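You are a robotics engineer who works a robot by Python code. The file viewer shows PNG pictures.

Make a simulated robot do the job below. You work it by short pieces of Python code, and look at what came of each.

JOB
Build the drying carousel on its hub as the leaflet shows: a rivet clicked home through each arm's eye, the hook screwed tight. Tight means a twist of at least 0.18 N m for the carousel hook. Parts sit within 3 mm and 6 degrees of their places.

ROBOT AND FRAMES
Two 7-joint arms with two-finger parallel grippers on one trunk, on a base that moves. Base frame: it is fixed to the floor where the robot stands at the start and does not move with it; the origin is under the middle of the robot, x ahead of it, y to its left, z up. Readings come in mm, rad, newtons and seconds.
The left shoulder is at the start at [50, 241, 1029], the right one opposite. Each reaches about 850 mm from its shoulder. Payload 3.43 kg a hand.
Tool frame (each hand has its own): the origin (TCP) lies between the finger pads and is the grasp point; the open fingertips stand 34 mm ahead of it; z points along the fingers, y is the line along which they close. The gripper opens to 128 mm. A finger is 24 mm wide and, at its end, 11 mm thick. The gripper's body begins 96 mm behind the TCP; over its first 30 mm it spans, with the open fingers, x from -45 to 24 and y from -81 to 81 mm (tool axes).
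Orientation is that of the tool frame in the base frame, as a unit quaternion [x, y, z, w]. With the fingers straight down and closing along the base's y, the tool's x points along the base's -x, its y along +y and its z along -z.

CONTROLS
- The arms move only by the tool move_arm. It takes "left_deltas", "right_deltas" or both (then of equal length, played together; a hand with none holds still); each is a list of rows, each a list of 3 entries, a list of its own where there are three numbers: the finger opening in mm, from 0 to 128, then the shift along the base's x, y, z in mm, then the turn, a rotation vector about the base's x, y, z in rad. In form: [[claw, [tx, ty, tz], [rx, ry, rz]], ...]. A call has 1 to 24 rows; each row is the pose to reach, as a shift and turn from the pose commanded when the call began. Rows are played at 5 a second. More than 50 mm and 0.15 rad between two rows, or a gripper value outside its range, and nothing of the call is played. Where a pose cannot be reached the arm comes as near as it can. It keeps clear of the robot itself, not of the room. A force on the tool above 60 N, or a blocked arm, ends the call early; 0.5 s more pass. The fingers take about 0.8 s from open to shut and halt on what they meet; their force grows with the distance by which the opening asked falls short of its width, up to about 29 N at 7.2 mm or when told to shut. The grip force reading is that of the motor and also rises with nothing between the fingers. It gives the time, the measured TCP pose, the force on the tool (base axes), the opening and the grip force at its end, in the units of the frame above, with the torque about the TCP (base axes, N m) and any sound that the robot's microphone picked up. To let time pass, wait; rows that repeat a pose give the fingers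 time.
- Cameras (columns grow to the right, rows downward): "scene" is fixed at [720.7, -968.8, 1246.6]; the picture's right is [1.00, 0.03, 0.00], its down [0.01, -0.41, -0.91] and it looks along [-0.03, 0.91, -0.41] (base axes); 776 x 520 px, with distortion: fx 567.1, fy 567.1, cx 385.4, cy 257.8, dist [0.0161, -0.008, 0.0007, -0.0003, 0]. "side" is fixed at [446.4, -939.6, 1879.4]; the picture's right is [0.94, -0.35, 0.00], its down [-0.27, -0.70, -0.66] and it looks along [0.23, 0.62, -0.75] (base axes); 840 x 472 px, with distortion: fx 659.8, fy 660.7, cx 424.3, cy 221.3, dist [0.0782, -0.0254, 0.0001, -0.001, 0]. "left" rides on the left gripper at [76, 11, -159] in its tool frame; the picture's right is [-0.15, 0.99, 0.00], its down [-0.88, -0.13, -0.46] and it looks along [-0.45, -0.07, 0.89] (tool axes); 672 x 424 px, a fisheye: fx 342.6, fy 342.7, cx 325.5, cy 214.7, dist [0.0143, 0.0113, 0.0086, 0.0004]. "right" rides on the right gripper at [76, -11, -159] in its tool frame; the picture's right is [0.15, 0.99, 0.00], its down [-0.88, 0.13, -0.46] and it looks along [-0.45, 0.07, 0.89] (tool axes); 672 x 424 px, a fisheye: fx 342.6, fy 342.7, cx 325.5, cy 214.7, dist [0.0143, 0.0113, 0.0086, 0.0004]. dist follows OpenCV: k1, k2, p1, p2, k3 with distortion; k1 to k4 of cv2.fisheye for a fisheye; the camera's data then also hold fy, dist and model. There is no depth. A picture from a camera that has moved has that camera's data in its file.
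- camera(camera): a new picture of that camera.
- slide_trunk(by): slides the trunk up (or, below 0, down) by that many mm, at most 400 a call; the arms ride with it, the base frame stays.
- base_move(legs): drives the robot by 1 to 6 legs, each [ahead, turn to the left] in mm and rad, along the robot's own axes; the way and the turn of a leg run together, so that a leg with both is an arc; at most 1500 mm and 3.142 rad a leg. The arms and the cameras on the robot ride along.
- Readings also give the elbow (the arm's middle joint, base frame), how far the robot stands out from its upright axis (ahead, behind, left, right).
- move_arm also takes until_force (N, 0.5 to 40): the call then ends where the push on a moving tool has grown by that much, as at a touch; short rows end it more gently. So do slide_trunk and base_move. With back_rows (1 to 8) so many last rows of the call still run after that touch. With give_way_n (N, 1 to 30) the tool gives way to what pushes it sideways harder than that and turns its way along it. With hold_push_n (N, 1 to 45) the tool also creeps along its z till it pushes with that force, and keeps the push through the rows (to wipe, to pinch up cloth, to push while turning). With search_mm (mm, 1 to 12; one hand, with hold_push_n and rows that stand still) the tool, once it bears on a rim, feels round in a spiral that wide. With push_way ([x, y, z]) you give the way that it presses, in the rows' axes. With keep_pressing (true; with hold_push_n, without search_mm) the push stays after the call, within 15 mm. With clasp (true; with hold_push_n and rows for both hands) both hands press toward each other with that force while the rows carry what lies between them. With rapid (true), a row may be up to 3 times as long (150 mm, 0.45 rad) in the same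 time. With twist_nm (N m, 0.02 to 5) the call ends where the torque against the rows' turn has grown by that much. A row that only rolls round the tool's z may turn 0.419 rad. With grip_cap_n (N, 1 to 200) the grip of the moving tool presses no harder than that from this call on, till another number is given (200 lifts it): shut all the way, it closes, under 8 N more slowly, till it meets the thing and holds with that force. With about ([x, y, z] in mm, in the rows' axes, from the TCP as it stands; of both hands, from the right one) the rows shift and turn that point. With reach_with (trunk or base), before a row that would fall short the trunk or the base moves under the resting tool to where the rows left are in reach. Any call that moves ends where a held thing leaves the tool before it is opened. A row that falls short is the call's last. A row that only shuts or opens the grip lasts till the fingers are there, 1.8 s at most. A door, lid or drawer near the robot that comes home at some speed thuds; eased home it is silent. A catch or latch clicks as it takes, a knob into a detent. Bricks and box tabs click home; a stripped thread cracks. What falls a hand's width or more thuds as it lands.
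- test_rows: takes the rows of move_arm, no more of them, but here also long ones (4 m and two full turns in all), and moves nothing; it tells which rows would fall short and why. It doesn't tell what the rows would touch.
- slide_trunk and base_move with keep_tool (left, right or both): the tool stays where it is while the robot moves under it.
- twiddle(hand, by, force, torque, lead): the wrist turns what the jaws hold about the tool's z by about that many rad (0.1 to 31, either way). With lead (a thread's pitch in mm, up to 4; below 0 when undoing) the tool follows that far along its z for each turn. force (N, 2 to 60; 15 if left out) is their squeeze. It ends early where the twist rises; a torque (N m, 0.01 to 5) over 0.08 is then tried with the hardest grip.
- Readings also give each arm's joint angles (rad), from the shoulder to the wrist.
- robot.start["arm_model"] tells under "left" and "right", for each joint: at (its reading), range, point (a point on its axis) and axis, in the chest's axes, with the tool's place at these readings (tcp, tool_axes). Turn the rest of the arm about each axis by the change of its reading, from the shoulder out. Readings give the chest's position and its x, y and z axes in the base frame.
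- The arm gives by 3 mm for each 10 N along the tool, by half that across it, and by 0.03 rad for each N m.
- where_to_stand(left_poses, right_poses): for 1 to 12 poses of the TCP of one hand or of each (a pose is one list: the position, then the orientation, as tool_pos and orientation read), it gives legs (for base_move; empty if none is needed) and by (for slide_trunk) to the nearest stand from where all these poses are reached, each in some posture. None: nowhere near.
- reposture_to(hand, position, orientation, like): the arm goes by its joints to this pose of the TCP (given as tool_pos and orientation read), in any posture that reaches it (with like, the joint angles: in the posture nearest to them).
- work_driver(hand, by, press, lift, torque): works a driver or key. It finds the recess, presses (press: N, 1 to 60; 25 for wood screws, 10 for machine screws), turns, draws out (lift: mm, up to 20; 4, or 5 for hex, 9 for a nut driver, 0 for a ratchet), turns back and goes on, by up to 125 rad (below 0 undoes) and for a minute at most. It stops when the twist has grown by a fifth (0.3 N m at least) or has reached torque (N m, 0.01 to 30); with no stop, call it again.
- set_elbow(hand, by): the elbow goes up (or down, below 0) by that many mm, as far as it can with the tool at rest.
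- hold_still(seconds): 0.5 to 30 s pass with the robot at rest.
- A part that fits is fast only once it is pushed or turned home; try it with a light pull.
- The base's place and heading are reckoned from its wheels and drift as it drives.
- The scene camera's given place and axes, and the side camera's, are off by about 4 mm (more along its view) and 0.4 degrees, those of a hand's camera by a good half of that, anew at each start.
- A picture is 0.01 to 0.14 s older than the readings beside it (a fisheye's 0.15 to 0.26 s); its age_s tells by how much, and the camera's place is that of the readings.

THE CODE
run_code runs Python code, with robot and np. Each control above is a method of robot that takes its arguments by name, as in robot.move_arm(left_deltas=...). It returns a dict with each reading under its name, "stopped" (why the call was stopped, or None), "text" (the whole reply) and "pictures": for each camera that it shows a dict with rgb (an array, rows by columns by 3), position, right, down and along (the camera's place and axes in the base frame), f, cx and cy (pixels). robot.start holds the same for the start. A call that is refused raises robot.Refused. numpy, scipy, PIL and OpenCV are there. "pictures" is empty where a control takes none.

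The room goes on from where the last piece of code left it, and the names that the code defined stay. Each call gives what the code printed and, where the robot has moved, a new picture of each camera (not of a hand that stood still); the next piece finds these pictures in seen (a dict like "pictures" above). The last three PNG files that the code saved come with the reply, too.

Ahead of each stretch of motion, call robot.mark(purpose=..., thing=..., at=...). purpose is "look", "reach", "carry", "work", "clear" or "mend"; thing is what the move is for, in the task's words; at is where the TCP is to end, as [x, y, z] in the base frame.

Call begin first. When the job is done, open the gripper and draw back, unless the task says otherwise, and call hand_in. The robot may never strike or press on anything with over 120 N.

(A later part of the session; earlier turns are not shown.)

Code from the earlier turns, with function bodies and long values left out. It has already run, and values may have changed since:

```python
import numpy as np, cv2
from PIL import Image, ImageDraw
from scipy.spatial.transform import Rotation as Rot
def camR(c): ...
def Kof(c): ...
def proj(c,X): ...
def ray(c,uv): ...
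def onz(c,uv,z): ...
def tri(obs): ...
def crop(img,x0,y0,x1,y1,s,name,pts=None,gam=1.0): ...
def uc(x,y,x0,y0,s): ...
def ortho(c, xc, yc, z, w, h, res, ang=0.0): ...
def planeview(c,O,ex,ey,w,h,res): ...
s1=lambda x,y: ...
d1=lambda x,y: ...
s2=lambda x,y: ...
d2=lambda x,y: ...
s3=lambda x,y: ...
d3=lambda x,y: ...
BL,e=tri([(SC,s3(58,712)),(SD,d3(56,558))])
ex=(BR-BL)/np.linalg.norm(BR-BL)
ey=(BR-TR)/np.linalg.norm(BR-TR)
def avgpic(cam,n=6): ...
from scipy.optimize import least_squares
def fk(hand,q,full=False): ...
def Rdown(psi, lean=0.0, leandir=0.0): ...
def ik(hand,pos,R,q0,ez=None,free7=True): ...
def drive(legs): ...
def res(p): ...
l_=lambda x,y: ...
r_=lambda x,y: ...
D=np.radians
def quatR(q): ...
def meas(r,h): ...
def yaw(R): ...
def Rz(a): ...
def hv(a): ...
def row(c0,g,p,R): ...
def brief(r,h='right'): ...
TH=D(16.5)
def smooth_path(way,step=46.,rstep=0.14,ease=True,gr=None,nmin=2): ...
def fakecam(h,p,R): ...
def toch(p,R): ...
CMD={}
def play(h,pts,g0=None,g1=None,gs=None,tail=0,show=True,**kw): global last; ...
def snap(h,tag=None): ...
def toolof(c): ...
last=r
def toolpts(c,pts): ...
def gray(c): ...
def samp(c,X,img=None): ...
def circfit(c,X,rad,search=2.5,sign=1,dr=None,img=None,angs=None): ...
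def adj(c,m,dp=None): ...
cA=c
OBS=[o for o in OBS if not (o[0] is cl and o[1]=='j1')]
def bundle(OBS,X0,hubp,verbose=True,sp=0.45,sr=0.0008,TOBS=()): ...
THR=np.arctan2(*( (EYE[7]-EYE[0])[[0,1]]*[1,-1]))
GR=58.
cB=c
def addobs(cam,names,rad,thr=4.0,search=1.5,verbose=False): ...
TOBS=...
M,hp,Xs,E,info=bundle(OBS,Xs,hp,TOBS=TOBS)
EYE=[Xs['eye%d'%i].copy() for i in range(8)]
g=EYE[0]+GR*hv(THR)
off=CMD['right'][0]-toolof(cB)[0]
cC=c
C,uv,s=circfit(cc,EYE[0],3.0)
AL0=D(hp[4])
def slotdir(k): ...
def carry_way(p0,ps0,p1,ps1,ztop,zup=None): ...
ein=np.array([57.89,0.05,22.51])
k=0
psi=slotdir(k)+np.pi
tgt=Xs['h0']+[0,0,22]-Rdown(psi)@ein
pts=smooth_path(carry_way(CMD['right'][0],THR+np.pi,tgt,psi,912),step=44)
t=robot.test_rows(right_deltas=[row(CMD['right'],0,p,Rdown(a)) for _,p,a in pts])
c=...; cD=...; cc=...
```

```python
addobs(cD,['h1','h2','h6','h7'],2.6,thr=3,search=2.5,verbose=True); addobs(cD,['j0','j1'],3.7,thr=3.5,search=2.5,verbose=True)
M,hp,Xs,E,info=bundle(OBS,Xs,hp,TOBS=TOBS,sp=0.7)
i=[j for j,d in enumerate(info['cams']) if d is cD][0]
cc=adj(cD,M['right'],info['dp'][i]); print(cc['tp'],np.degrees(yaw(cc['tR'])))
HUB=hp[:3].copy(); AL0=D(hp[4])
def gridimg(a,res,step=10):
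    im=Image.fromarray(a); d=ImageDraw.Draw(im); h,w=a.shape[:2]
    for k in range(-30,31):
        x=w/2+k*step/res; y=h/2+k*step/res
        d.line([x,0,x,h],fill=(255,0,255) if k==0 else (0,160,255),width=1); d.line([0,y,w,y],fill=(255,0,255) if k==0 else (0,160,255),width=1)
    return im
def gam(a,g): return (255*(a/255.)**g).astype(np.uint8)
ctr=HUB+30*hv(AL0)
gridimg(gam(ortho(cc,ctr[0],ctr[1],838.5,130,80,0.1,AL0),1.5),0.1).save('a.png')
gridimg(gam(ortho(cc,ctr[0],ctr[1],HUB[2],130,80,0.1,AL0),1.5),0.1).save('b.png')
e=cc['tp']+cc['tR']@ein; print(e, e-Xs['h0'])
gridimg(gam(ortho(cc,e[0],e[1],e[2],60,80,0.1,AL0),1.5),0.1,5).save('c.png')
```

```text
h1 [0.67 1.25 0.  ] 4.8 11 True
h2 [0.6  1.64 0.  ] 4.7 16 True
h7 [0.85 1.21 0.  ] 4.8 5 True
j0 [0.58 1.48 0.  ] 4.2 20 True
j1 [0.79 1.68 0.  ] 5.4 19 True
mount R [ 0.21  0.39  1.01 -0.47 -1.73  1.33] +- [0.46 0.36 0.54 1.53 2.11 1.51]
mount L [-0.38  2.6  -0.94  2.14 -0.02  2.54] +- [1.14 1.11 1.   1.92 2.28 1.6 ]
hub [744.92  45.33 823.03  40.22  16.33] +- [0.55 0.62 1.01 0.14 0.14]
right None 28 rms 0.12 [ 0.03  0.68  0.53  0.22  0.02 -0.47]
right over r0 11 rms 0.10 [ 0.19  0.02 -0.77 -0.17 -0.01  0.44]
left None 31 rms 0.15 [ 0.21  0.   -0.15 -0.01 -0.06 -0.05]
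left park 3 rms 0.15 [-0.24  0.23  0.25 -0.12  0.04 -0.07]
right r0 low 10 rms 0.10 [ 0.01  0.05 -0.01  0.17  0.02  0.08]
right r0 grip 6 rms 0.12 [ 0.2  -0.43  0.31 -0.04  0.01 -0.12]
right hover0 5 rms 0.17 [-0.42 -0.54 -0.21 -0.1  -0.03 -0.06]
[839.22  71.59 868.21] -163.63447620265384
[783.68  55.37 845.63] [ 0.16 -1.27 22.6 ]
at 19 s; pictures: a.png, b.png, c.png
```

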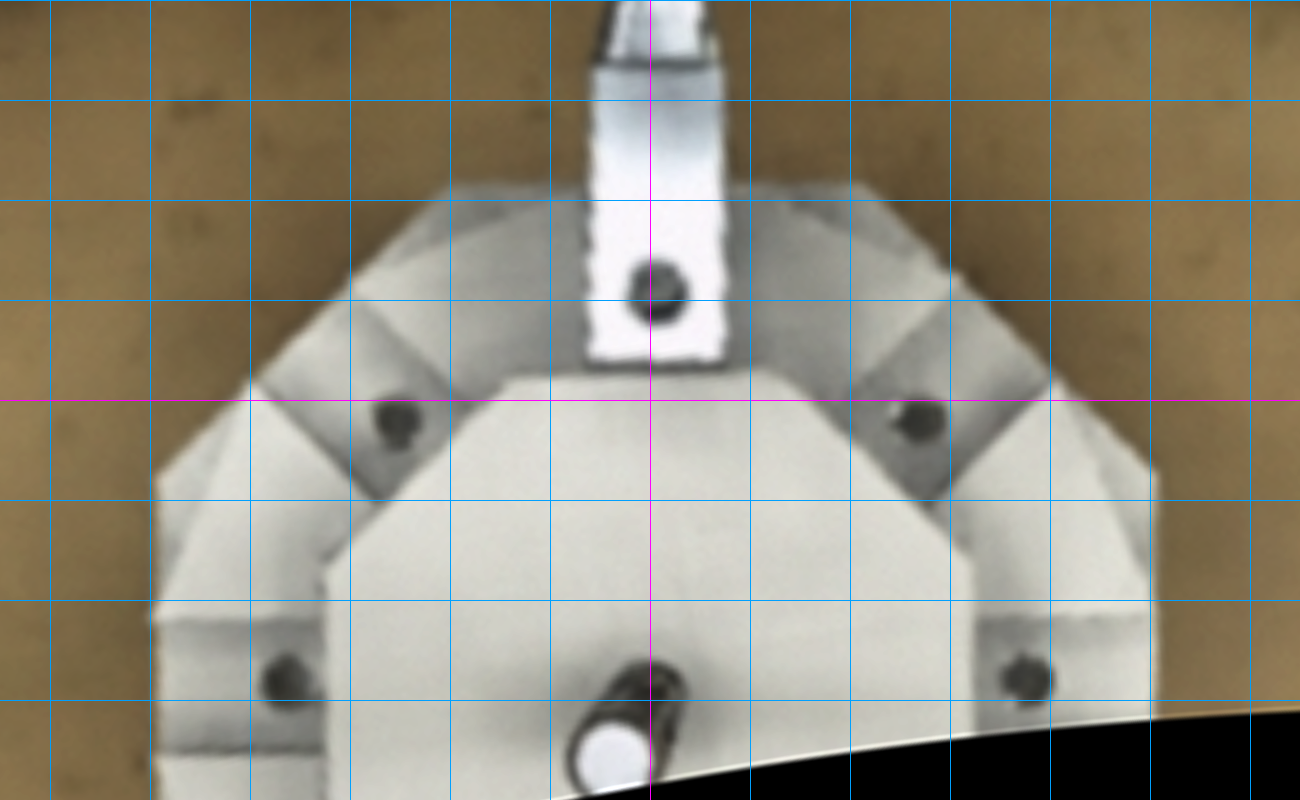

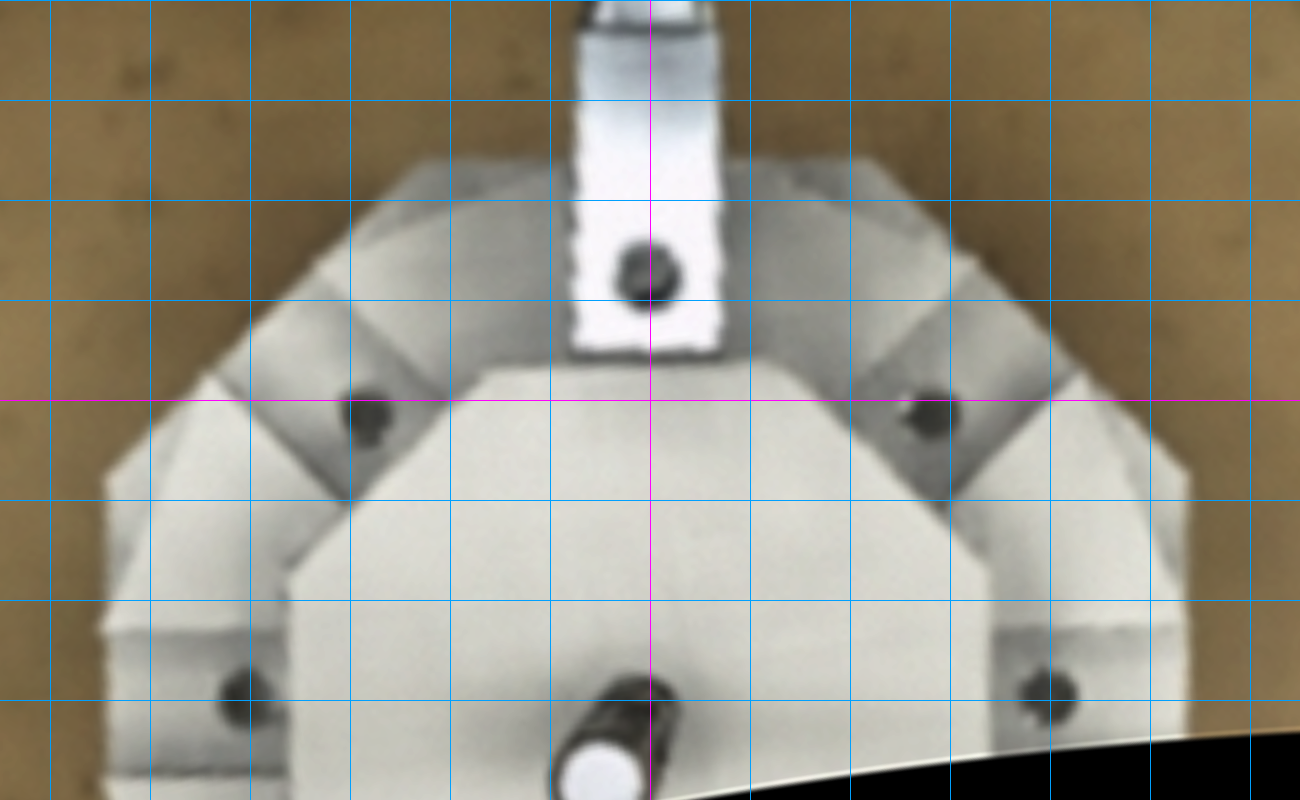

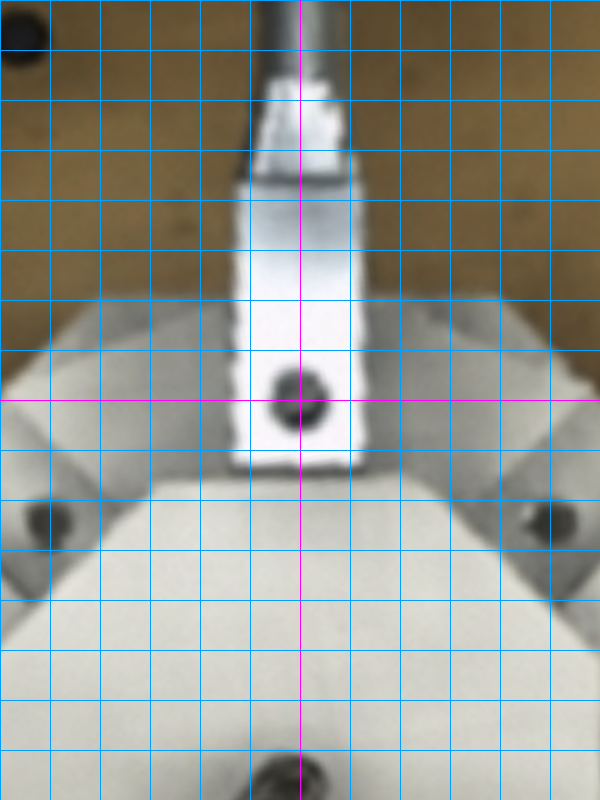

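```python
lib8=r'''
FEAT={'j0':3.7,'j1':3.7,'j2':3.7,'j3':3.7}
for k in range(8): FEAT['h%d'%k]=2.7
def finger_mask(c,uv,w=10):
    # True where the pixel looks like finger or gripper body (dark violet/black) nearby
    x,y=int(round(uv[0])),int(round(uv[1])); a=np.asarray(c['rgb'],float)[max(0,y-w):y+w+1,max(0,x-w):x+w+1]
    m=(a[...,2]>a[...,1]+3)&(a.mean(2)<90)
    return m.mean()>0.12
def locate(c,names=None,verbose=True,add=False,thr=3.3):
    h=c['hand']; names=names or list(FEAT); dp=np.zeros(6); obs=[]
    for it,search in enumerate((3.0,1.0)):
        cc=adj(c,M[h],dp); cc['g']=gray(c); obs=[]
        for k in names:
            u=proj(cc,Xs[k]); v=Xs[k]-cc['position']; ang=np.degrees(np.arccos(-v[2]/np.linalg.norm(v)))
            if not(6<u[0]<666 and 6<u[1]<290) or ang>50 or finger_mask(c,u,7): continue
            C,uv,s=circfit(cc,Xs[k],FEAT[k],search=search)
            if s>thr and np.linalg.norm(C-Xs[k])<search+1: obs.append((k,uv,0.2+ang/150))
        def f(x):
            d=adj(c,M[h],x*[1,1,1,1e-3,1e-3,1e-3])
            r=[(proj(d,Xs[k])-uv)/s for k,uv,s in obs]+[x/[.9,.9,.9,.9,.9,.9]]
            return np.concatenate(r)
        s=least_squares(f,np.zeros(6),loss='soft_l1',f_scale=1.5); dp=s.x*[1,1,1,1e-3,1e-3,1e-3]
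    cc=adj(c,M[h],dp); cc['g']=gray(c); cc['n']=len(obs)
    res={k:proj(cc,Xs[k])-uv for k,uv,s_ in obs}
    if verbose: print('locate dp',s.x,'tp',cc['tp'],'yaw %.2f'%np.degrees(yaw(cc['tR'])),' '.join('%s:%.1f'%(k,np.linalg.norm(v)) for k,v in res.items()))
    if add:
        for k,uv,s_ in obs:
            if np.linalg.norm(res[k])<1.0: OBS.append((c,k,uv,s_))
    return cc
def eye_in_hand(cc,ein):
    X=cc['tp']+cc['tR']@ein
    C,uv,s=circfit(cc,X,3.1,search=2.5)
    return cc['tR'].T@(C-cc['tp']),C,s
def rt(v,k):
    a=slotdir(k); return np.array([v@hv(a),v@hv(a+np.pi/2),v[2]])
def shift(h,ds,g,dpsi=0.,**kw):
    p,R=CMD[h]; n=len(ds)
    return play(h,[((i+1)/n,p+np.asarray(d,float),Rz(dpsi*min(1,(i+1)/max(1,n-1)))@R) for i,d in enumerate(ds)],gs=g if np.ndim(g) else [g]*n,**kw)
'''
open('lib8.py','w').write(lib8); exec(lib8)
cc=locate(cD,['j0','j1','j2','j3','h1','h2','h6','h7'])
ein,e,s=eye_in_hand(cc,ein); print(ein,rt(e-Xs['h0'],0),s)
d=Xs['h0']+0.6*hv(slotdir(0))+[0,0,9.5]-e; print(d)
r=shift('right',[[d[0],d[1],d[2]*0.3],[d[0],d[1],d[2]*0.75],d],0)
c=snap('right','low0'); cc=locate(c,['j0','j1','j2','j3','h1','h2','h6','h7'],add=True)
ein,e,s=eye_in_hand(cc,ein); print(ein,rt(e-Xs['h0'],0),s)
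crop(c['rgb'],230,0,450,200,5,'a.png',None,gam=1.5)
```

```text
locate dp [-0.45 -0.59  0.02 -0.12  0.   -0.21] tp [839.19  71.53 868.44] yaw -163.64 j0:0.1 j1:0.0 h1:0.4 h2:0.4 h6:0.4 h7:0.2
[57.92  0.08 22.51] [-0.28 -1.27 22.82] 7.207210103989378
[  0.49   1.47 -13.32]
t 19.8 right pos [837.3  73.3 853.9] yaw -163.56 z [-0.002, -0.0, -1.0] F [-0.1, -0.3, 0.3] T [-0.03, 0.0, 0.0] w 7.6 gf 28.9 q [1.438, -0.098, -1.484, 1.012, -1.735, 1.585, -2.054] chest [368.9, -127.5, 1128.8] stopped None
   >> right joints allow a turn about the tool's z of: [5.236, -0.873]
locate dp [ 2.66 -0.66  2.48  0.38 -0.12  0.13] tp [840.48  73.11 856.81] yaw -163.70 j0:0.6 j1:0.6 h1:0.2 h2:0.3 h7:0.5
[58.07  0.1  22.51] [ 1.2  -0.03 11.33] 7.330419110030739
at 20 s; pictures: scene, right, side, a.png
```

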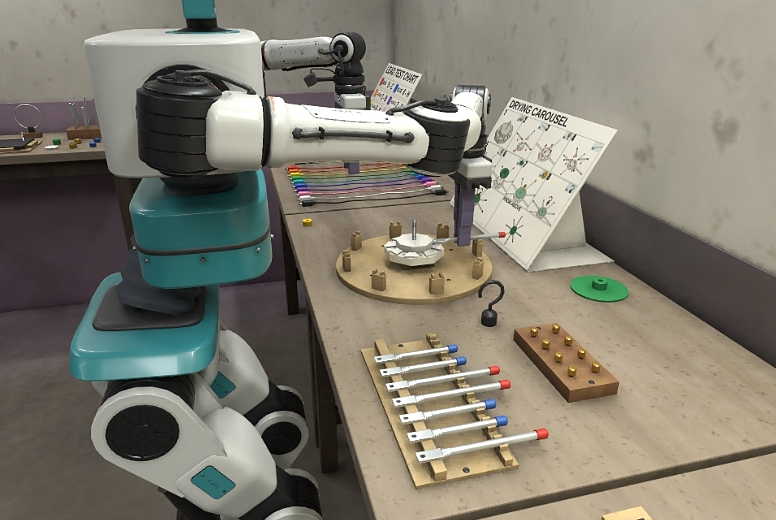

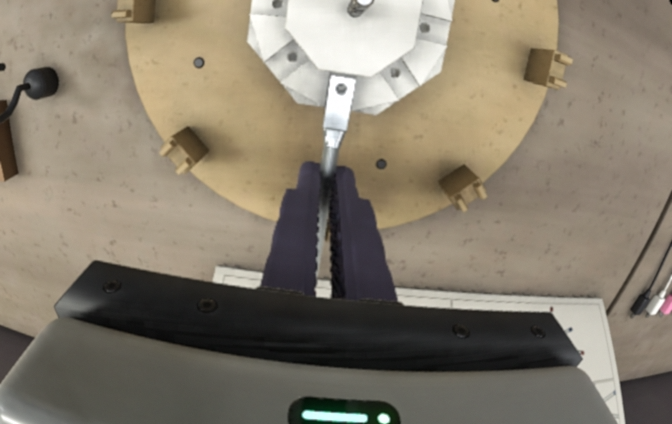

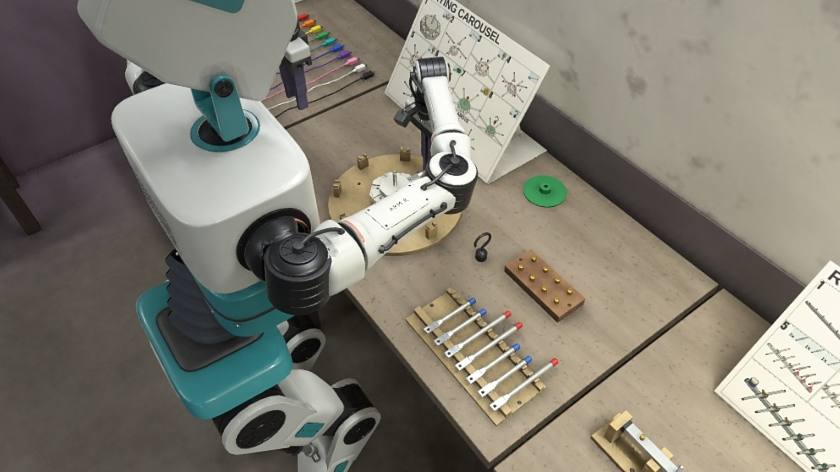

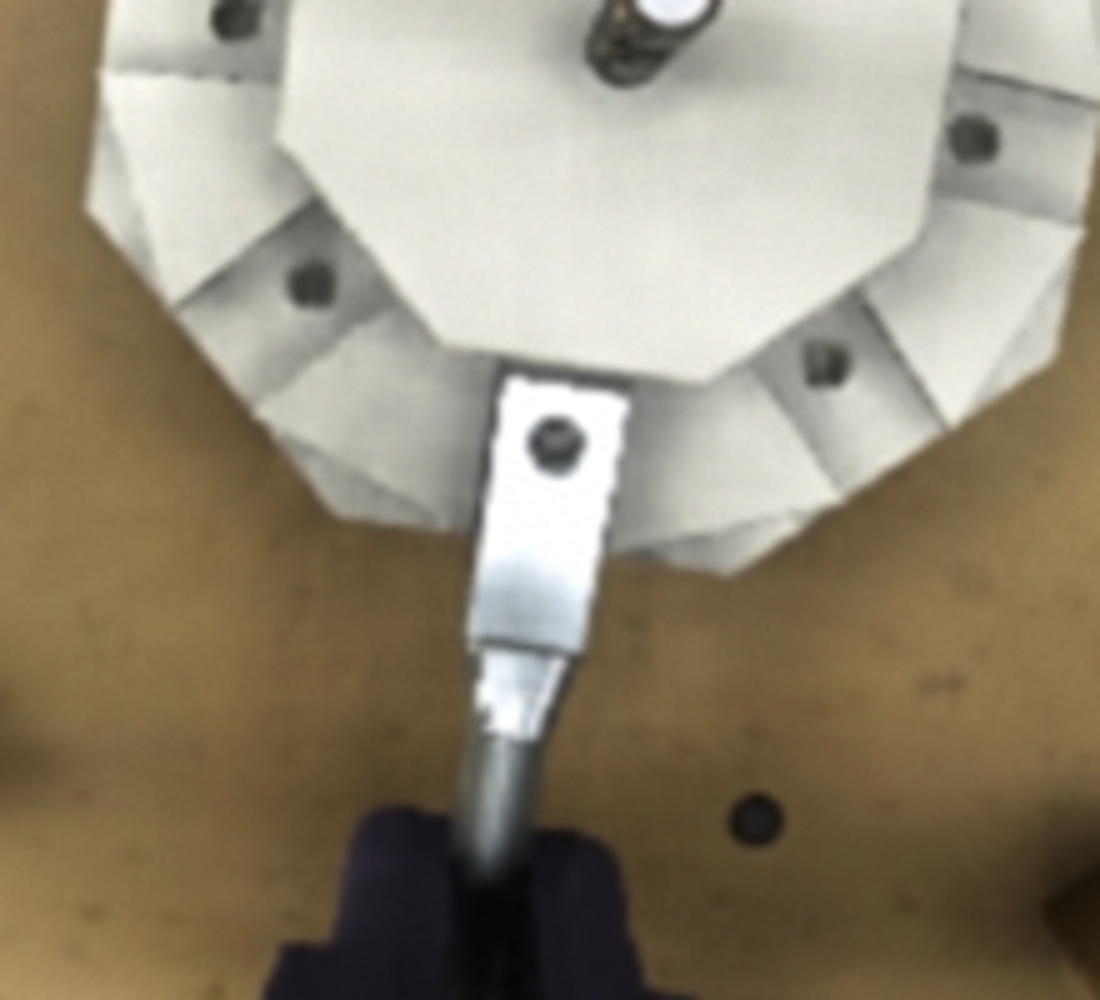

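```python
c0_=c
c=snap('right','low0b'); print(c['age_s'],toolof(c)[0],toolof(c0_)[0],np.abs(c['rgb'].astype(float)-c0_['rgb']).mean())
cc=locate(c,['j0','j1','j2','j3','h1','h2','h6','h7'])
ein,e,s=eye_in_hand(cc,ein); print(ein,rt(e-Xs['h0'],0),s)
s_=dict(seen['right']); s_['hand']='right'; cc=locate(s_,['j0','j1','j2','j3','h1','h2','h6','h7'])
```

```text
0.176 [837.82  73.77 854.33] [837.82  73.77 854.33] 7.709393250224618
locate dp [ 2.66 -0.66  2.48  0.37 -0.12  0.11] tp [840.48  73.11 856.81] yaw -163.70 j0:0.6 j1:0.5 h1:0.2 h2:0.3 h7:0.5
[58.06  0.1  22.51] [ 1.21 -0.04 11.32] 7.1735201211750335
locate dp [ 2.66 -0.66  2.47  0.37 -0.13  0.12] tp [840.48  73.11 856.8 ] yaw -163.70 j0:0.6 j1:0.6 h1:0.2 h2:0.3 h7:0.5
at 20 s; pictures: none, as the robot has not moved
```

```python
def fitpose(c,obs,sp=2.0,sr=4.0):
    def f(x):
        d=adj(c,M[c['hand']],x*[1,1,1,1e-3,1e-3,1e-3])
        return np.concatenate([(proj(d,Xs[k])-uv)/s for k,uv,s in obs]+[x/[sp,sp,sp,sr,sr,sr]])
    s=least_squares(f,np.zeros(6)); d=adj(c,M[c['hand']],s.x*[1,1,1,1e-3,1e-3,1e-3])
    print(s.x,np.sqrt(np.diag(np.linalg.inv(s.jac.T@s.jac))),[(k,(proj(d,Xs[k])-uv).round(2).tolist()) for k,uv,_ in obs]); return d
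for cam in (cD,c0_):
    ob=[(o[1],o[2],0.15) for o in OBS if o[0] is cam]
    d=fitpose(cam,ob); print(rt(d['tp']+d['tR']@ein-Xs['h0'],0), d['tR'][:,2].round(4).tolist())
M,hp,Xs,E,info=bundle(OBS,Xs,hp,TOBS=TOBS,sp=1.0,sr=0.002)
print(last['text'])
```

```text
[-0.52 -0.49 -0.26 -1.59 -2.05 -0.44] [0.14 0.14 0.19 1.74 2.27 0.78] [('h1', [0.21, 0.24]), ('h2', [-0.3, -0.14]), ('h7', [0.08, -0.04]), ('j0', [0.05, 0.04]), ('j1', [-0.05, -0.1])]
[-0.43 -1.16 22.46] [0.0028, 0.0006, -1.0]
[ 2.59 -1.05  3.03  7.95 -3.02 -0.31] [0.11 0.12 0.18 1.66 2.18 0.74] [('j0', [0.01, -0.01]), ('j1', [0.1, 0.24]), ('h1', [-0.12, -0.09]), ('h2', [0.2, 0.22]), ('h7', [-0.18, -0.32])]
[ 1.14 -0.22 11.59] [0.0015, 0.0092, -1.0]
mount R [ 0.12  0.41  0.96  0.17 -1.28 -0.17] +- [0.54 0.43 0.55 1.83 2.56 1.8 ]
mount L [-0.02  2.85 -0.49  2.57  1.37  1.18] +- [1.27 1.24 1.15 2.26 2.51 2.1 ]
hub [744.18  45.44 822.14  40.22  16.51] +- [0.67 0.65 1.09 0.15 0.14]
right None 28 rms 0.12 [-0.01  0.98  0.31  0.11  0.07 -0.43]
right over r0 11 rms 0.09 [-0.    0.01 -1.03 -0.33  0.19  1.  ]
left None 31 rms 0.14 [ 0.41  0.3  -0.17 -0.5  -0.06  0.34]
left park 3 rms 0.09 [-0.55  0.17  0.27 -0.5   0.17 -0.8 ]
right r0 low 10 rms 0.06 [-0.21 -0.06 -0.19  0.45  0.06  0.43]
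right r0 grip 6 rms 0.10 [ 0.02 -0.56  0.19  0.01  0.06 -0.51]
right hover0 5 rms 0.24 [-1.2  -0.28 -0.93 -1.08  0.06 -0.36]
right low0 5 rms 0.17 [ 1.85 -0.5   1.83  1.01 -0.41  0.02]
time_s: 19.8
left_tool_pos: [599.1, 327.8, 931.4]
left_orientation: [-0.142, 0.99, -0.001, 0.002]
left_wrist_force: [-0.4, -0.6, 0.3]
left_torque: [-0.02, -0.02, -0.02]
left_grip_width: 43.6
left_gripper_force: 0.2
left_joint angles: [1.665, 1.477, -1.532, 2.143, -1.492, 1.674, -2.456]
left_elbow: [317.4, 427.6, 1134.0]
right_tool_pos: [837.3, 73.3, 853.9]
right_orientation: [-0.143, 0.99, 0.0, -0.001]
right_wrist_force: [-0.1, -0.3, 0.3]
right_torque: [-0.03, 0.0, 0.0]
right_grip_width: 7.6
right_gripper_force: 28.9
right_joint angles: [1.438, -0.098, -1.484, 1.012, -1.735, 1.585, -2.054]
right_elbow: [760.6, -217.4, 1089.5]
right joints allow a turn about the tool's z of: [5.236, -0.873]
trunk travel left (down, up): [-300.0, 101.0]
robot x, y, heading: [371.5, -125.6, 0.269]
stands out: [553.0, 280.0, 610.0, 296.0]
chest position: [368.9, -127.5, 1128.8]
chest axes: [[0.9637, 0.2669, -0.0001], [-0.2669, 0.9637, 0.0], [0.0001, 0.0, 1.0]]
at 20 s; pictures: none, as the robot has not moved
```

```python
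cc=locate(c0_,['j0','j1','j2','j3','h1','h2','h6','h7'])
ein,e,s=eye_in_hand(cc,ein); v=rt(e-Xs['h0'],0); print(v)
d=-(v[0]-0.3)*hv(slotdir(0))-v[1]*hv(slotdir(0)+np.pi/2)
r=shift('right',[d+[0,0,-3],d+[0,0,-6],d+[0,0,-8.5],d+[0,0,-10.5]],0,until_force=2.5)
c=snap('right','down0'); cc=locate(c,['j0','j1','j2','j3','h1','h2','h6','h7'],add=True)
ein,e,s=eye_in_hand(cc,ein); print(ein,rt(e-Xs['h0'],0),s)
crop(c['rgb'],260,0,420,160,7,'a.png',None,gam=1.5)
crop(robot.camera(camera='scene')['pictures']['scene']['rgb'],380,205,520,285,8,'b.png')
```

```text
locate dp [ 1.86 -0.46  1.78  0.24 -0.08  0.06] tp [839.68  73.31 856.11] yaw -163.70 j0:0.4 j1:0.3 h1:0.1 h2:0.2 h7:0.3
[ 1.16 -0.12 11.52]
t 21.0 right pos [837.9  74.  849.5] yaw -163.56 z [-0.0, 0.002, -1.0] F [-0.1, -0.4, 0.3] T [-0.01, -0.06, -0.01] w 7.6 gf 29.6 q [1.431, -0.098, -1.489, 1.011, -1.738, 1.576, -2.054] chest [368.8, -127.5, 1128.8] stopped stopped in row 4 (right hand): the force on the tool changed by as much as was asked; the commanded pose now lies on the row's line, as far along as the tool got
   >> right joints allow a turn about the tool's z of: [5.061, -0.873]
   >> stopped in row 4 (right hand): the force on the tool changed by as much as was asked; the commanded pose now lies on the row's line, as far along as the tool got
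locate dp [ 0.94  0.67 -0.22  0.09 -0.14 -0.08] tp [838.95  73.49 849.28] yaw -163.66 j0:0.2 j1:0.1 h1:0.3 h2:0.1 h7:0.2
[58.03  0.03 22.51] [0.58 0.22 4.64] 7.555992888794883
at 21 s; pictures: scene, right, side, a.png, b.png
```

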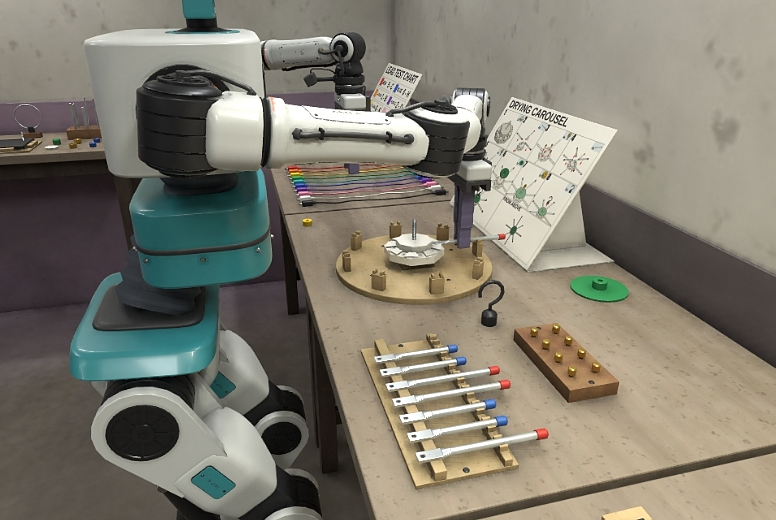

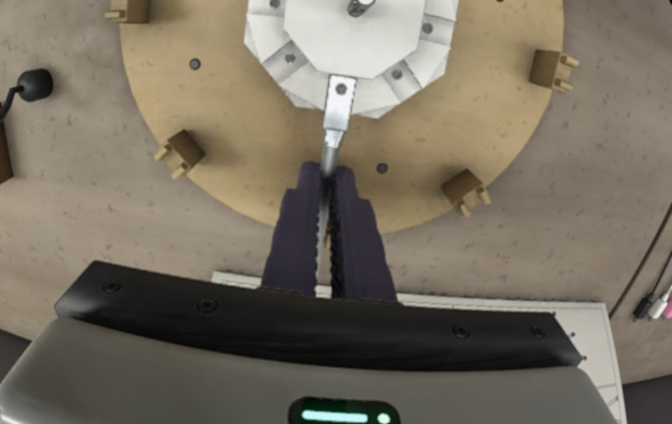

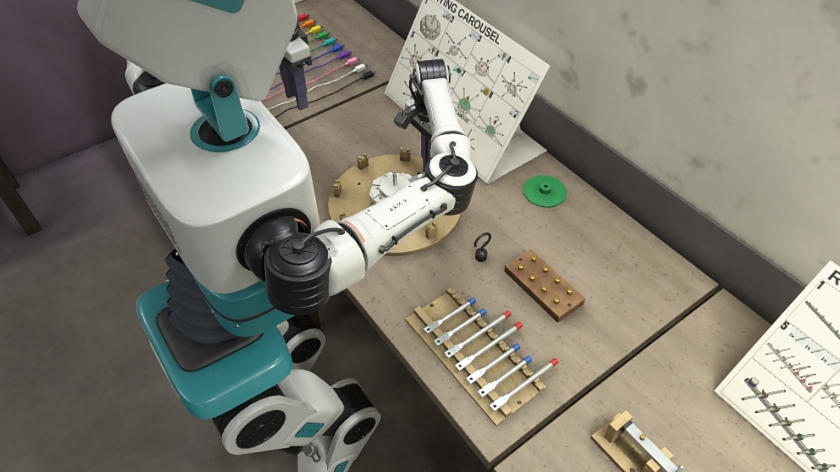

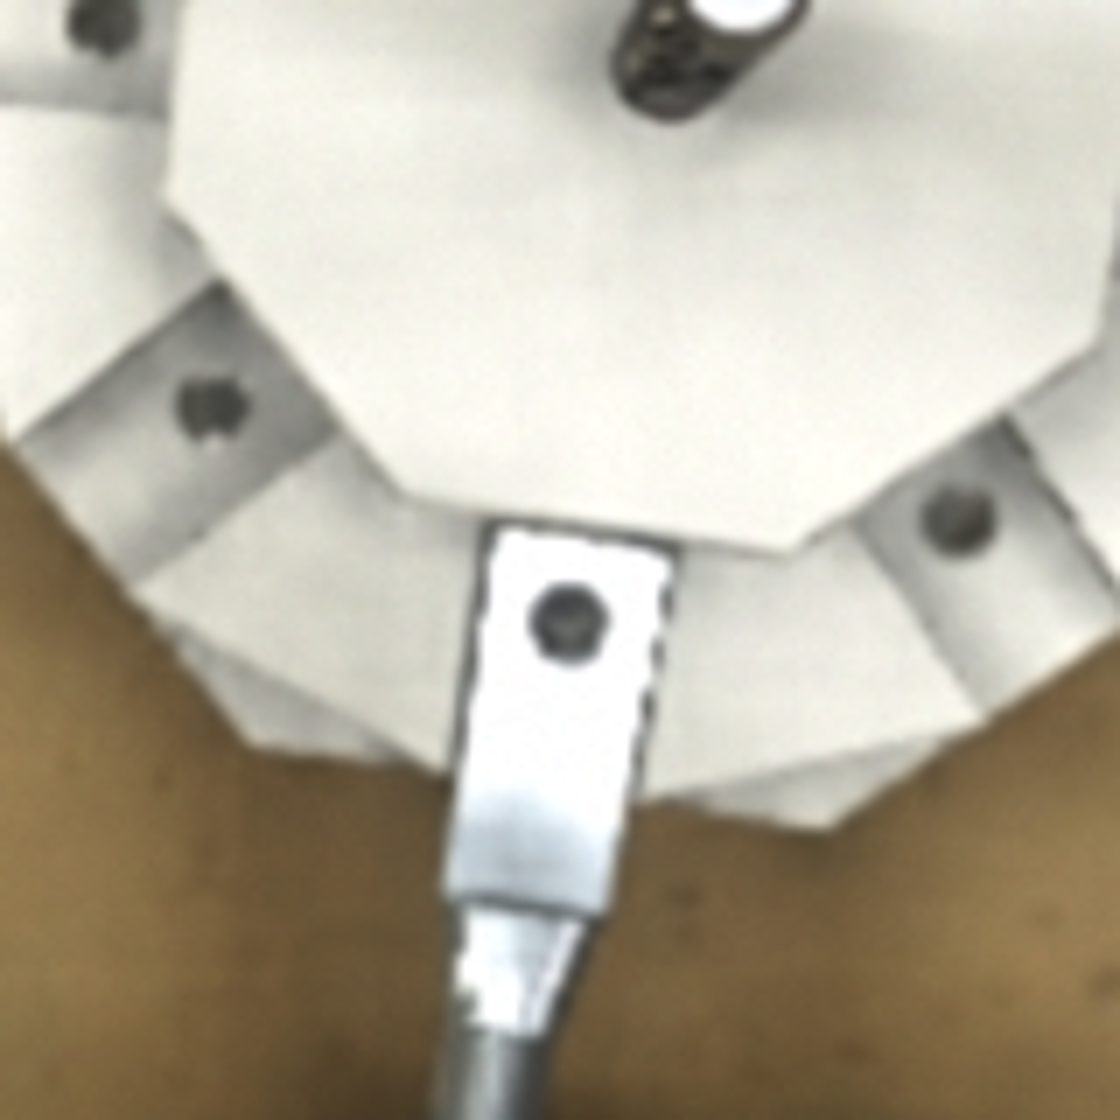

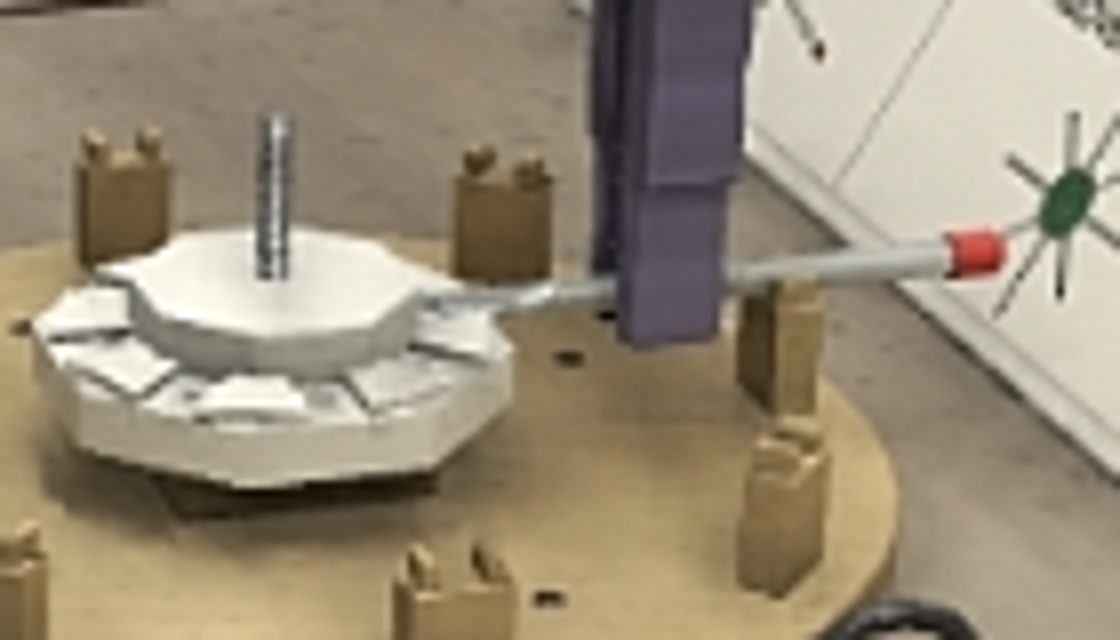

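```python
d=-0.5*hv(slotdir(0))+[0,0,-0.8]
robot.mark(purpose="clear",thing="long arm",at=[839,73.5,885])
r=shift('right',[d,d,d,d+[0,0,14],d+[0,0,34]],[0,22,22,22,22])
c=snap('right','rel0'); cc=locate(c,['j0','j1','j2','j3','h1','h2','h6','h7'],add=True)
C,uv,s=circfit(cc,Xs['h0']+[0,0,3],3.1); print(rt(C-Xs['h0'],0),s)
crop(c['rgb'],260,0,420,160,7,'a.png',None,gam=1.5)
crop(robot.camera(camera='scene')['pictures']['scene']['rgb'],380,205,520,285,8,'b.png')
```

```text
t 22.9 right pos [838.9  73.3 884.6] yaw -163.56 z [-0.0, 0.002, -1.0] F [-0.1, 0.7, -1.0] T [0.0, -0.04, 0.01] w 21.9 gf 0.0 q [1.487, -0.093, -1.457, 1.028, -1.705, 1.628, -2.047] chest [368.9, -127.5, 1128.8] stopped None
   >> right joints allow a turn about the tool's z of: [5.061, -0.873]
locate dp [ 0.02  0.83 -3.93  0.34 -0.14  0.3 ] tp [839.84  73.27 882.35] yaw -163.64 j0:0.1 j1:0.4 h1:0.3 h2:0.6 h6:0.3 h7:0.3
[-0.02  0.5   3.  ] 6.670966428011913
at 23 s; pictures: scene, right, side, a.png, b.png
```

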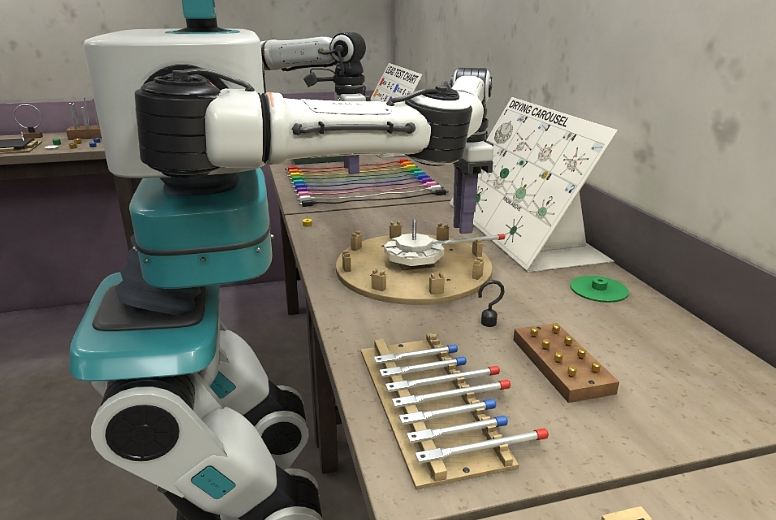

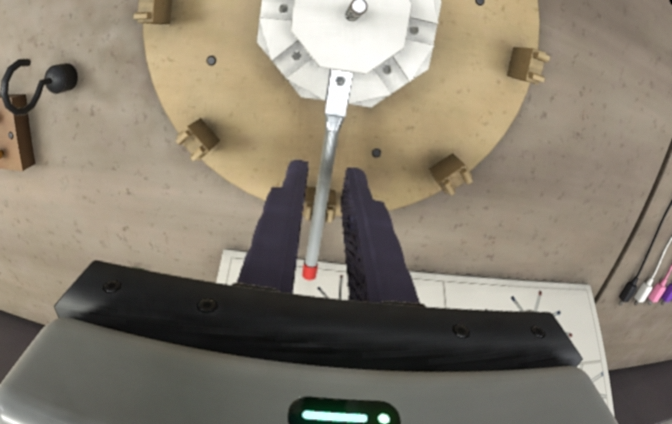

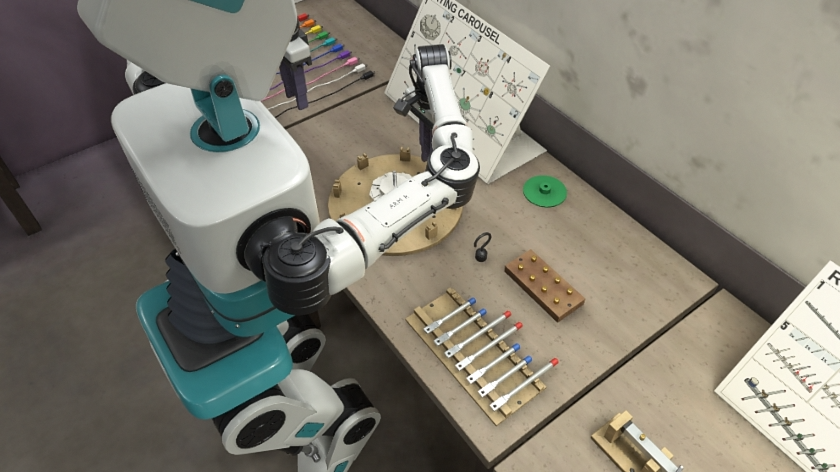

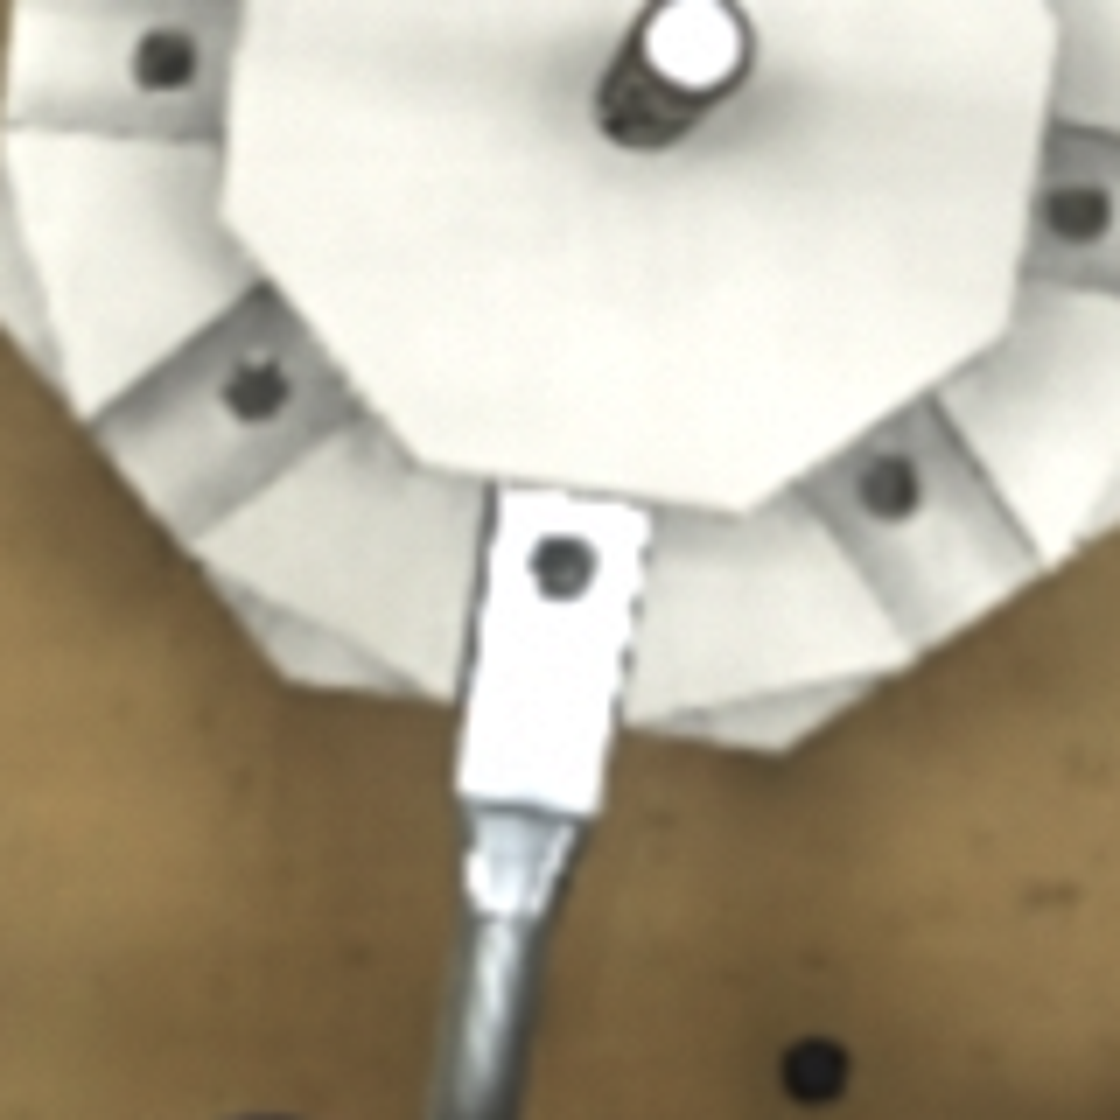

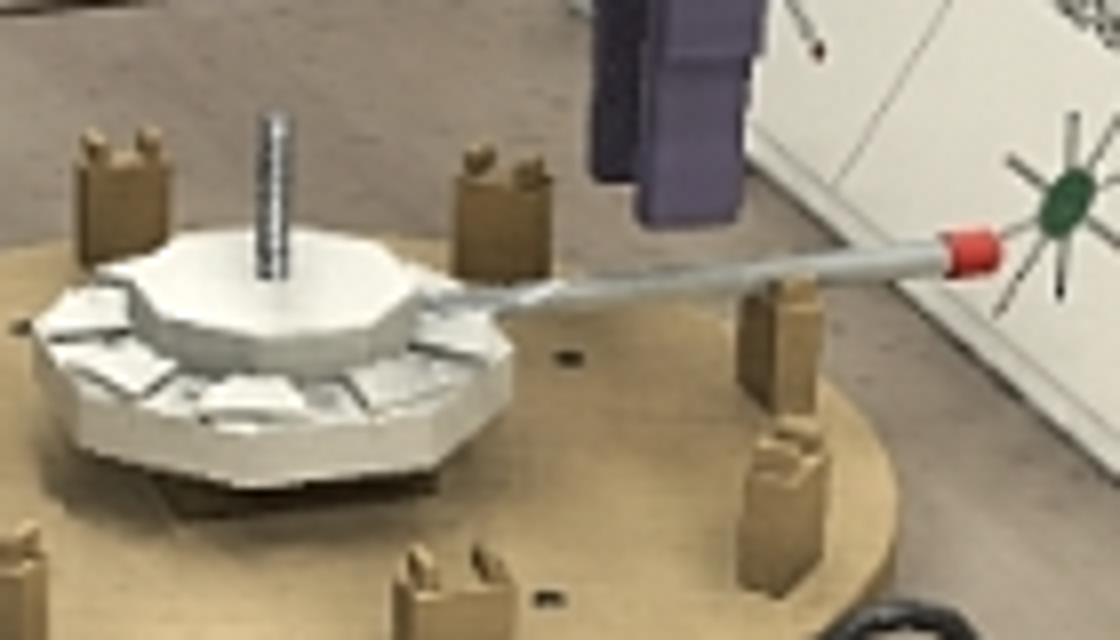

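```python
lib9=r'''
from scipy.spatial import cKDTree
def cylpts(c,r,z0,z1,n=12,dz=4):
    return [[c[0]+rr*np.cos(a),c[1]+rr*np.sin(a),z] for z in np.r_[np.arange(z0,z1,dz),z1] for rr in ((r,) if z<z1 else np.r_[np.arange(0,r,5),r]) for a in np.linspace(0,2*np.pi,max(n,int(r*1.3)),endpoint=False)]
def obstacles(hook=True):
    o={}
    o['stud']=cylpts(HUB,4,838,881); o['boss']=cylpts(HUB,34,826,839); o['hubrim']=cylpts(HUB,57,815,827)
    o['posts']=sum([cylpts(HUB+132*hv(slotdir(k)),12,800,830) for k in range(8)],[])
    if hook: o['hook']=cylpts([863,-167],20,800,862)
    o['leaflet']=[list(BL+[1,4,-3]+a*ex-b*ey) for a in np.arange(0,430,8) for b in np.arange(0,300,8)]
    o['block']=[list(np.array([950,-282,814.])+a*hv(TH)+b*hv(TH+np.pi/2)) for a in np.arange(-36,37,6) for b in np.arange(-80,81,6)]
    return {k:cKDTree(np.array(v)) for k,v in o.items()}
def bodypts(g,held=None):
    F=[[x,s*(g/2+t),z] for s in(-1,1) for x in(-12,0,12) for t in (0,11) for z in (34,25,15,5)]+[[x,s*(g/2+t),z] for s in(-1,1) for x in(-12,12) for t in (0,18) for z in (-5,-25,-50,-75)]
    F+=[[x,y,z] for x in(-45,-10,24) for y in np.linspace(-81,81,7) for z in (-96,-126)]+[[95,y,-145] for y in (-30,0,30)]
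    if held is not None: F+=list(held)
    return np.array(F,float)
def clearance(pts,g,held=None,skip=(),start=None):
    B=bodypts(g,held); out={}
    seq=([start] if start is not None else [])+[(p,a) for _,p,a in pts]
    for j in range(len(seq)-1):
        for t in (0.25,0.5,0.75,1):
            p=seq[j][0]*(1-t)+seq[j+1][0]*t
            Ra=[Rdown(s[1]) if np.ndim(s[1])==0 else s[1] for s in seq[j:j+2]]
            R=Rot.from_rotvec(t*Rot.from_matrix(Ra[1]@Ra[0].T).as_rotvec()).as_matrix()@Ra[0]
            W=B@R.T+p
            for k,T in OBST.items():
                if k in skip: continue
                d=T.query(W)[0].min()
                if d<out.get(k,(1e9,))[0]: out[k]=(round(float(d)),j)
    return {k:v for k,v in out.items() if v[0]<40}
PSI={'right':TH+np.pi}
def go(pts,g0,g1=None,gs=None,h='right',test=True,**kw):
    """plays a path in pieces of at most 24 rows"""
    n=len(pts)
    if gs is None: gs=[g0 if g1 is None else g0+(g1-g0)*min(1,t*1.5) for t,_,_ in pts]
    if test and n<=24:
        t=robot.test_rows(**{h+'_deltas':[row(CMD[h],g,p,Rdown(a) if np.ndim(a)==0 else a) for (_,p,a),g in zip(pts,gs)]})
        if 'every row' not in t['text']: print('NOT RUN:',t['text']); return None
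    for i in range(0,n,24):
        r=play(h,pts[i:i+24],gs=gs[i:i+24],show=i+24>=n,**kw)
        if r['stopped']: print('STOP',r['stopped']); return r
    if np.ndim(pts[-1][2])==0: PSI[h]=pts[-1][2]
    return r
def over_way(p0,ps0,p1,ps1,ztop,z0=None,z1=None,a=0.2,b=0.8):
    p0=np.asarray(p0,float); p1=np.asarray(p1,float); d=p1-p0; dp=ps1-ps0
    W=[[*p0,ps0]]
    if z0 is not None and z0>p0[2]+2: W.append([p0[0],p0[1],z0,ps0])
    W+=[[*(p0+a*d)[:2],ztop,ps0+a*dp*0.9],[*(p0+b*d)[:2],ztop,ps0+(b+0.4*(1-b))*dp]]
    if z1 is not None and z1>p1[2]+2: W.append([p1[0],p1[1],z1,ps1])
    W.append([*p1,ps1]); return W
def pick_arm(i,psi,ztop=905,what='long arm',dry=False):
    g=EYE[i]+GR*hv(THR); g[2]=826.0
    pts=smooth_path(over_way(CMD['right'][0],PSI['right'],g+[0,0,10],psi,ztop,z1=862),step=46,rstep=0.14)
    pts+=[(1,g+[0,0,2.5],psi),(1,g,psi),(1,g,psi)]
    print(len(pts),clearance(pts,22,start=CMD['right']))
    if dry: return pts
    robot.mark(purpose="reach",thing=what,at=g.tolist())
    return go(pts,22,gs=[22]*(len(pts)-1)+[0])
'''
open('lib9.py','w').write(lib9); exec(lib9)
M,hp,Xs,E,info=bundle(OBS,Xs,hp,TOBS=TOBS,sp=1.2,sr=0.0015)
HUB=hp[:3].copy(); AL0=D(hp[4]); EYE=[Xs['eye%d'%i].copy() for i in range(8)]; print(EYE[0],EYE[7])
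OBST=obstacles()
CMD['right']=(np.array([839.3,73.3,882.7]),Rdown(AL0+np.pi)); PSI['right']=AL0+np.pi
pts=pick_arm(3,THR+np.pi,dry=True)
for i in (3,4,7):
    pts=pick_arm(i,THR+np.pi,dry=True)
    print(robot.test_rows(right_deltas=[row(CMD['right'],22,p,Rdown(a)) for _,p,a in pts])['text'])
```

```text
mount R [ 0.16  0.27  1.01 -0.38 -1.53 -0.49] +- [0.54 0.41 0.55 1.75 2.55 1.69]
mount L [ 0.27  2.2  -0.84  2.29  1.28  0.93] +- [1.26 1.25 1.2  2.15 2.43 1.94]
hub [744.01  45.05 822.87  40.22  16.52] +- [0.58 0.59 1.06 0.14 0.12]
right None 28 rms 0.12 [-0.14  0.98  0.28 -0.1   0.11 -0.51]
right over r0 11 rms 0.09 [-0.04 -0.08 -0.88 -0.24  0.14  0.87]
left None 31 rms 0.14 [ 0.39  0.42 -0.22 -0.13 -0.02  0.27]
left park 3 rms 0.10 [-0.65  0.12  0.47 -0.36  0.07 -0.47]
right r0 low 10 rms 0.07 [-0.24 -0.09  0.05  0.31  0.05  0.32]
right r0 grip 6 rms 0.10 [-0.02 -0.58  0.45 -0.05  0.04 -0.38]
right hover0 5 rms 0.27 [-1.39 -0.66 -0.38 -0.82  0.15 -0.34]
right low0 5 rms 0.15 [ 1.67 -0.85  2.51  0.46 -0.09 -0.1 ]
right down0 5 rms 0.12 [ 0.75  0.3   0.4  -0.03 -0.15 -0.27]
right rel0 6 rms 0.22 [-0.2   0.44 -3.34  0.67 -0.24  0.58]
[ 682.6  -273.7   800.84] [ 746.47 -488.59  800.83]
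15 {'hubrim': (36, 0), 'posts': (24, 0), 'hook': (26, 5)}
15 {'hubrim': (36, 0), 'posts': (24, 0), 'hook': (26, 5)}
every row is in reach
15 {'hubrim': (36, 0), 'posts': (24, 0), 'hook': (20, 5)}
every row is in reach
17 {'hubrim': (36, 0), 'posts': (23, 0), 'hook': (9, 5)}
every row is in reach
at 23 s; pictures: scene, side
```

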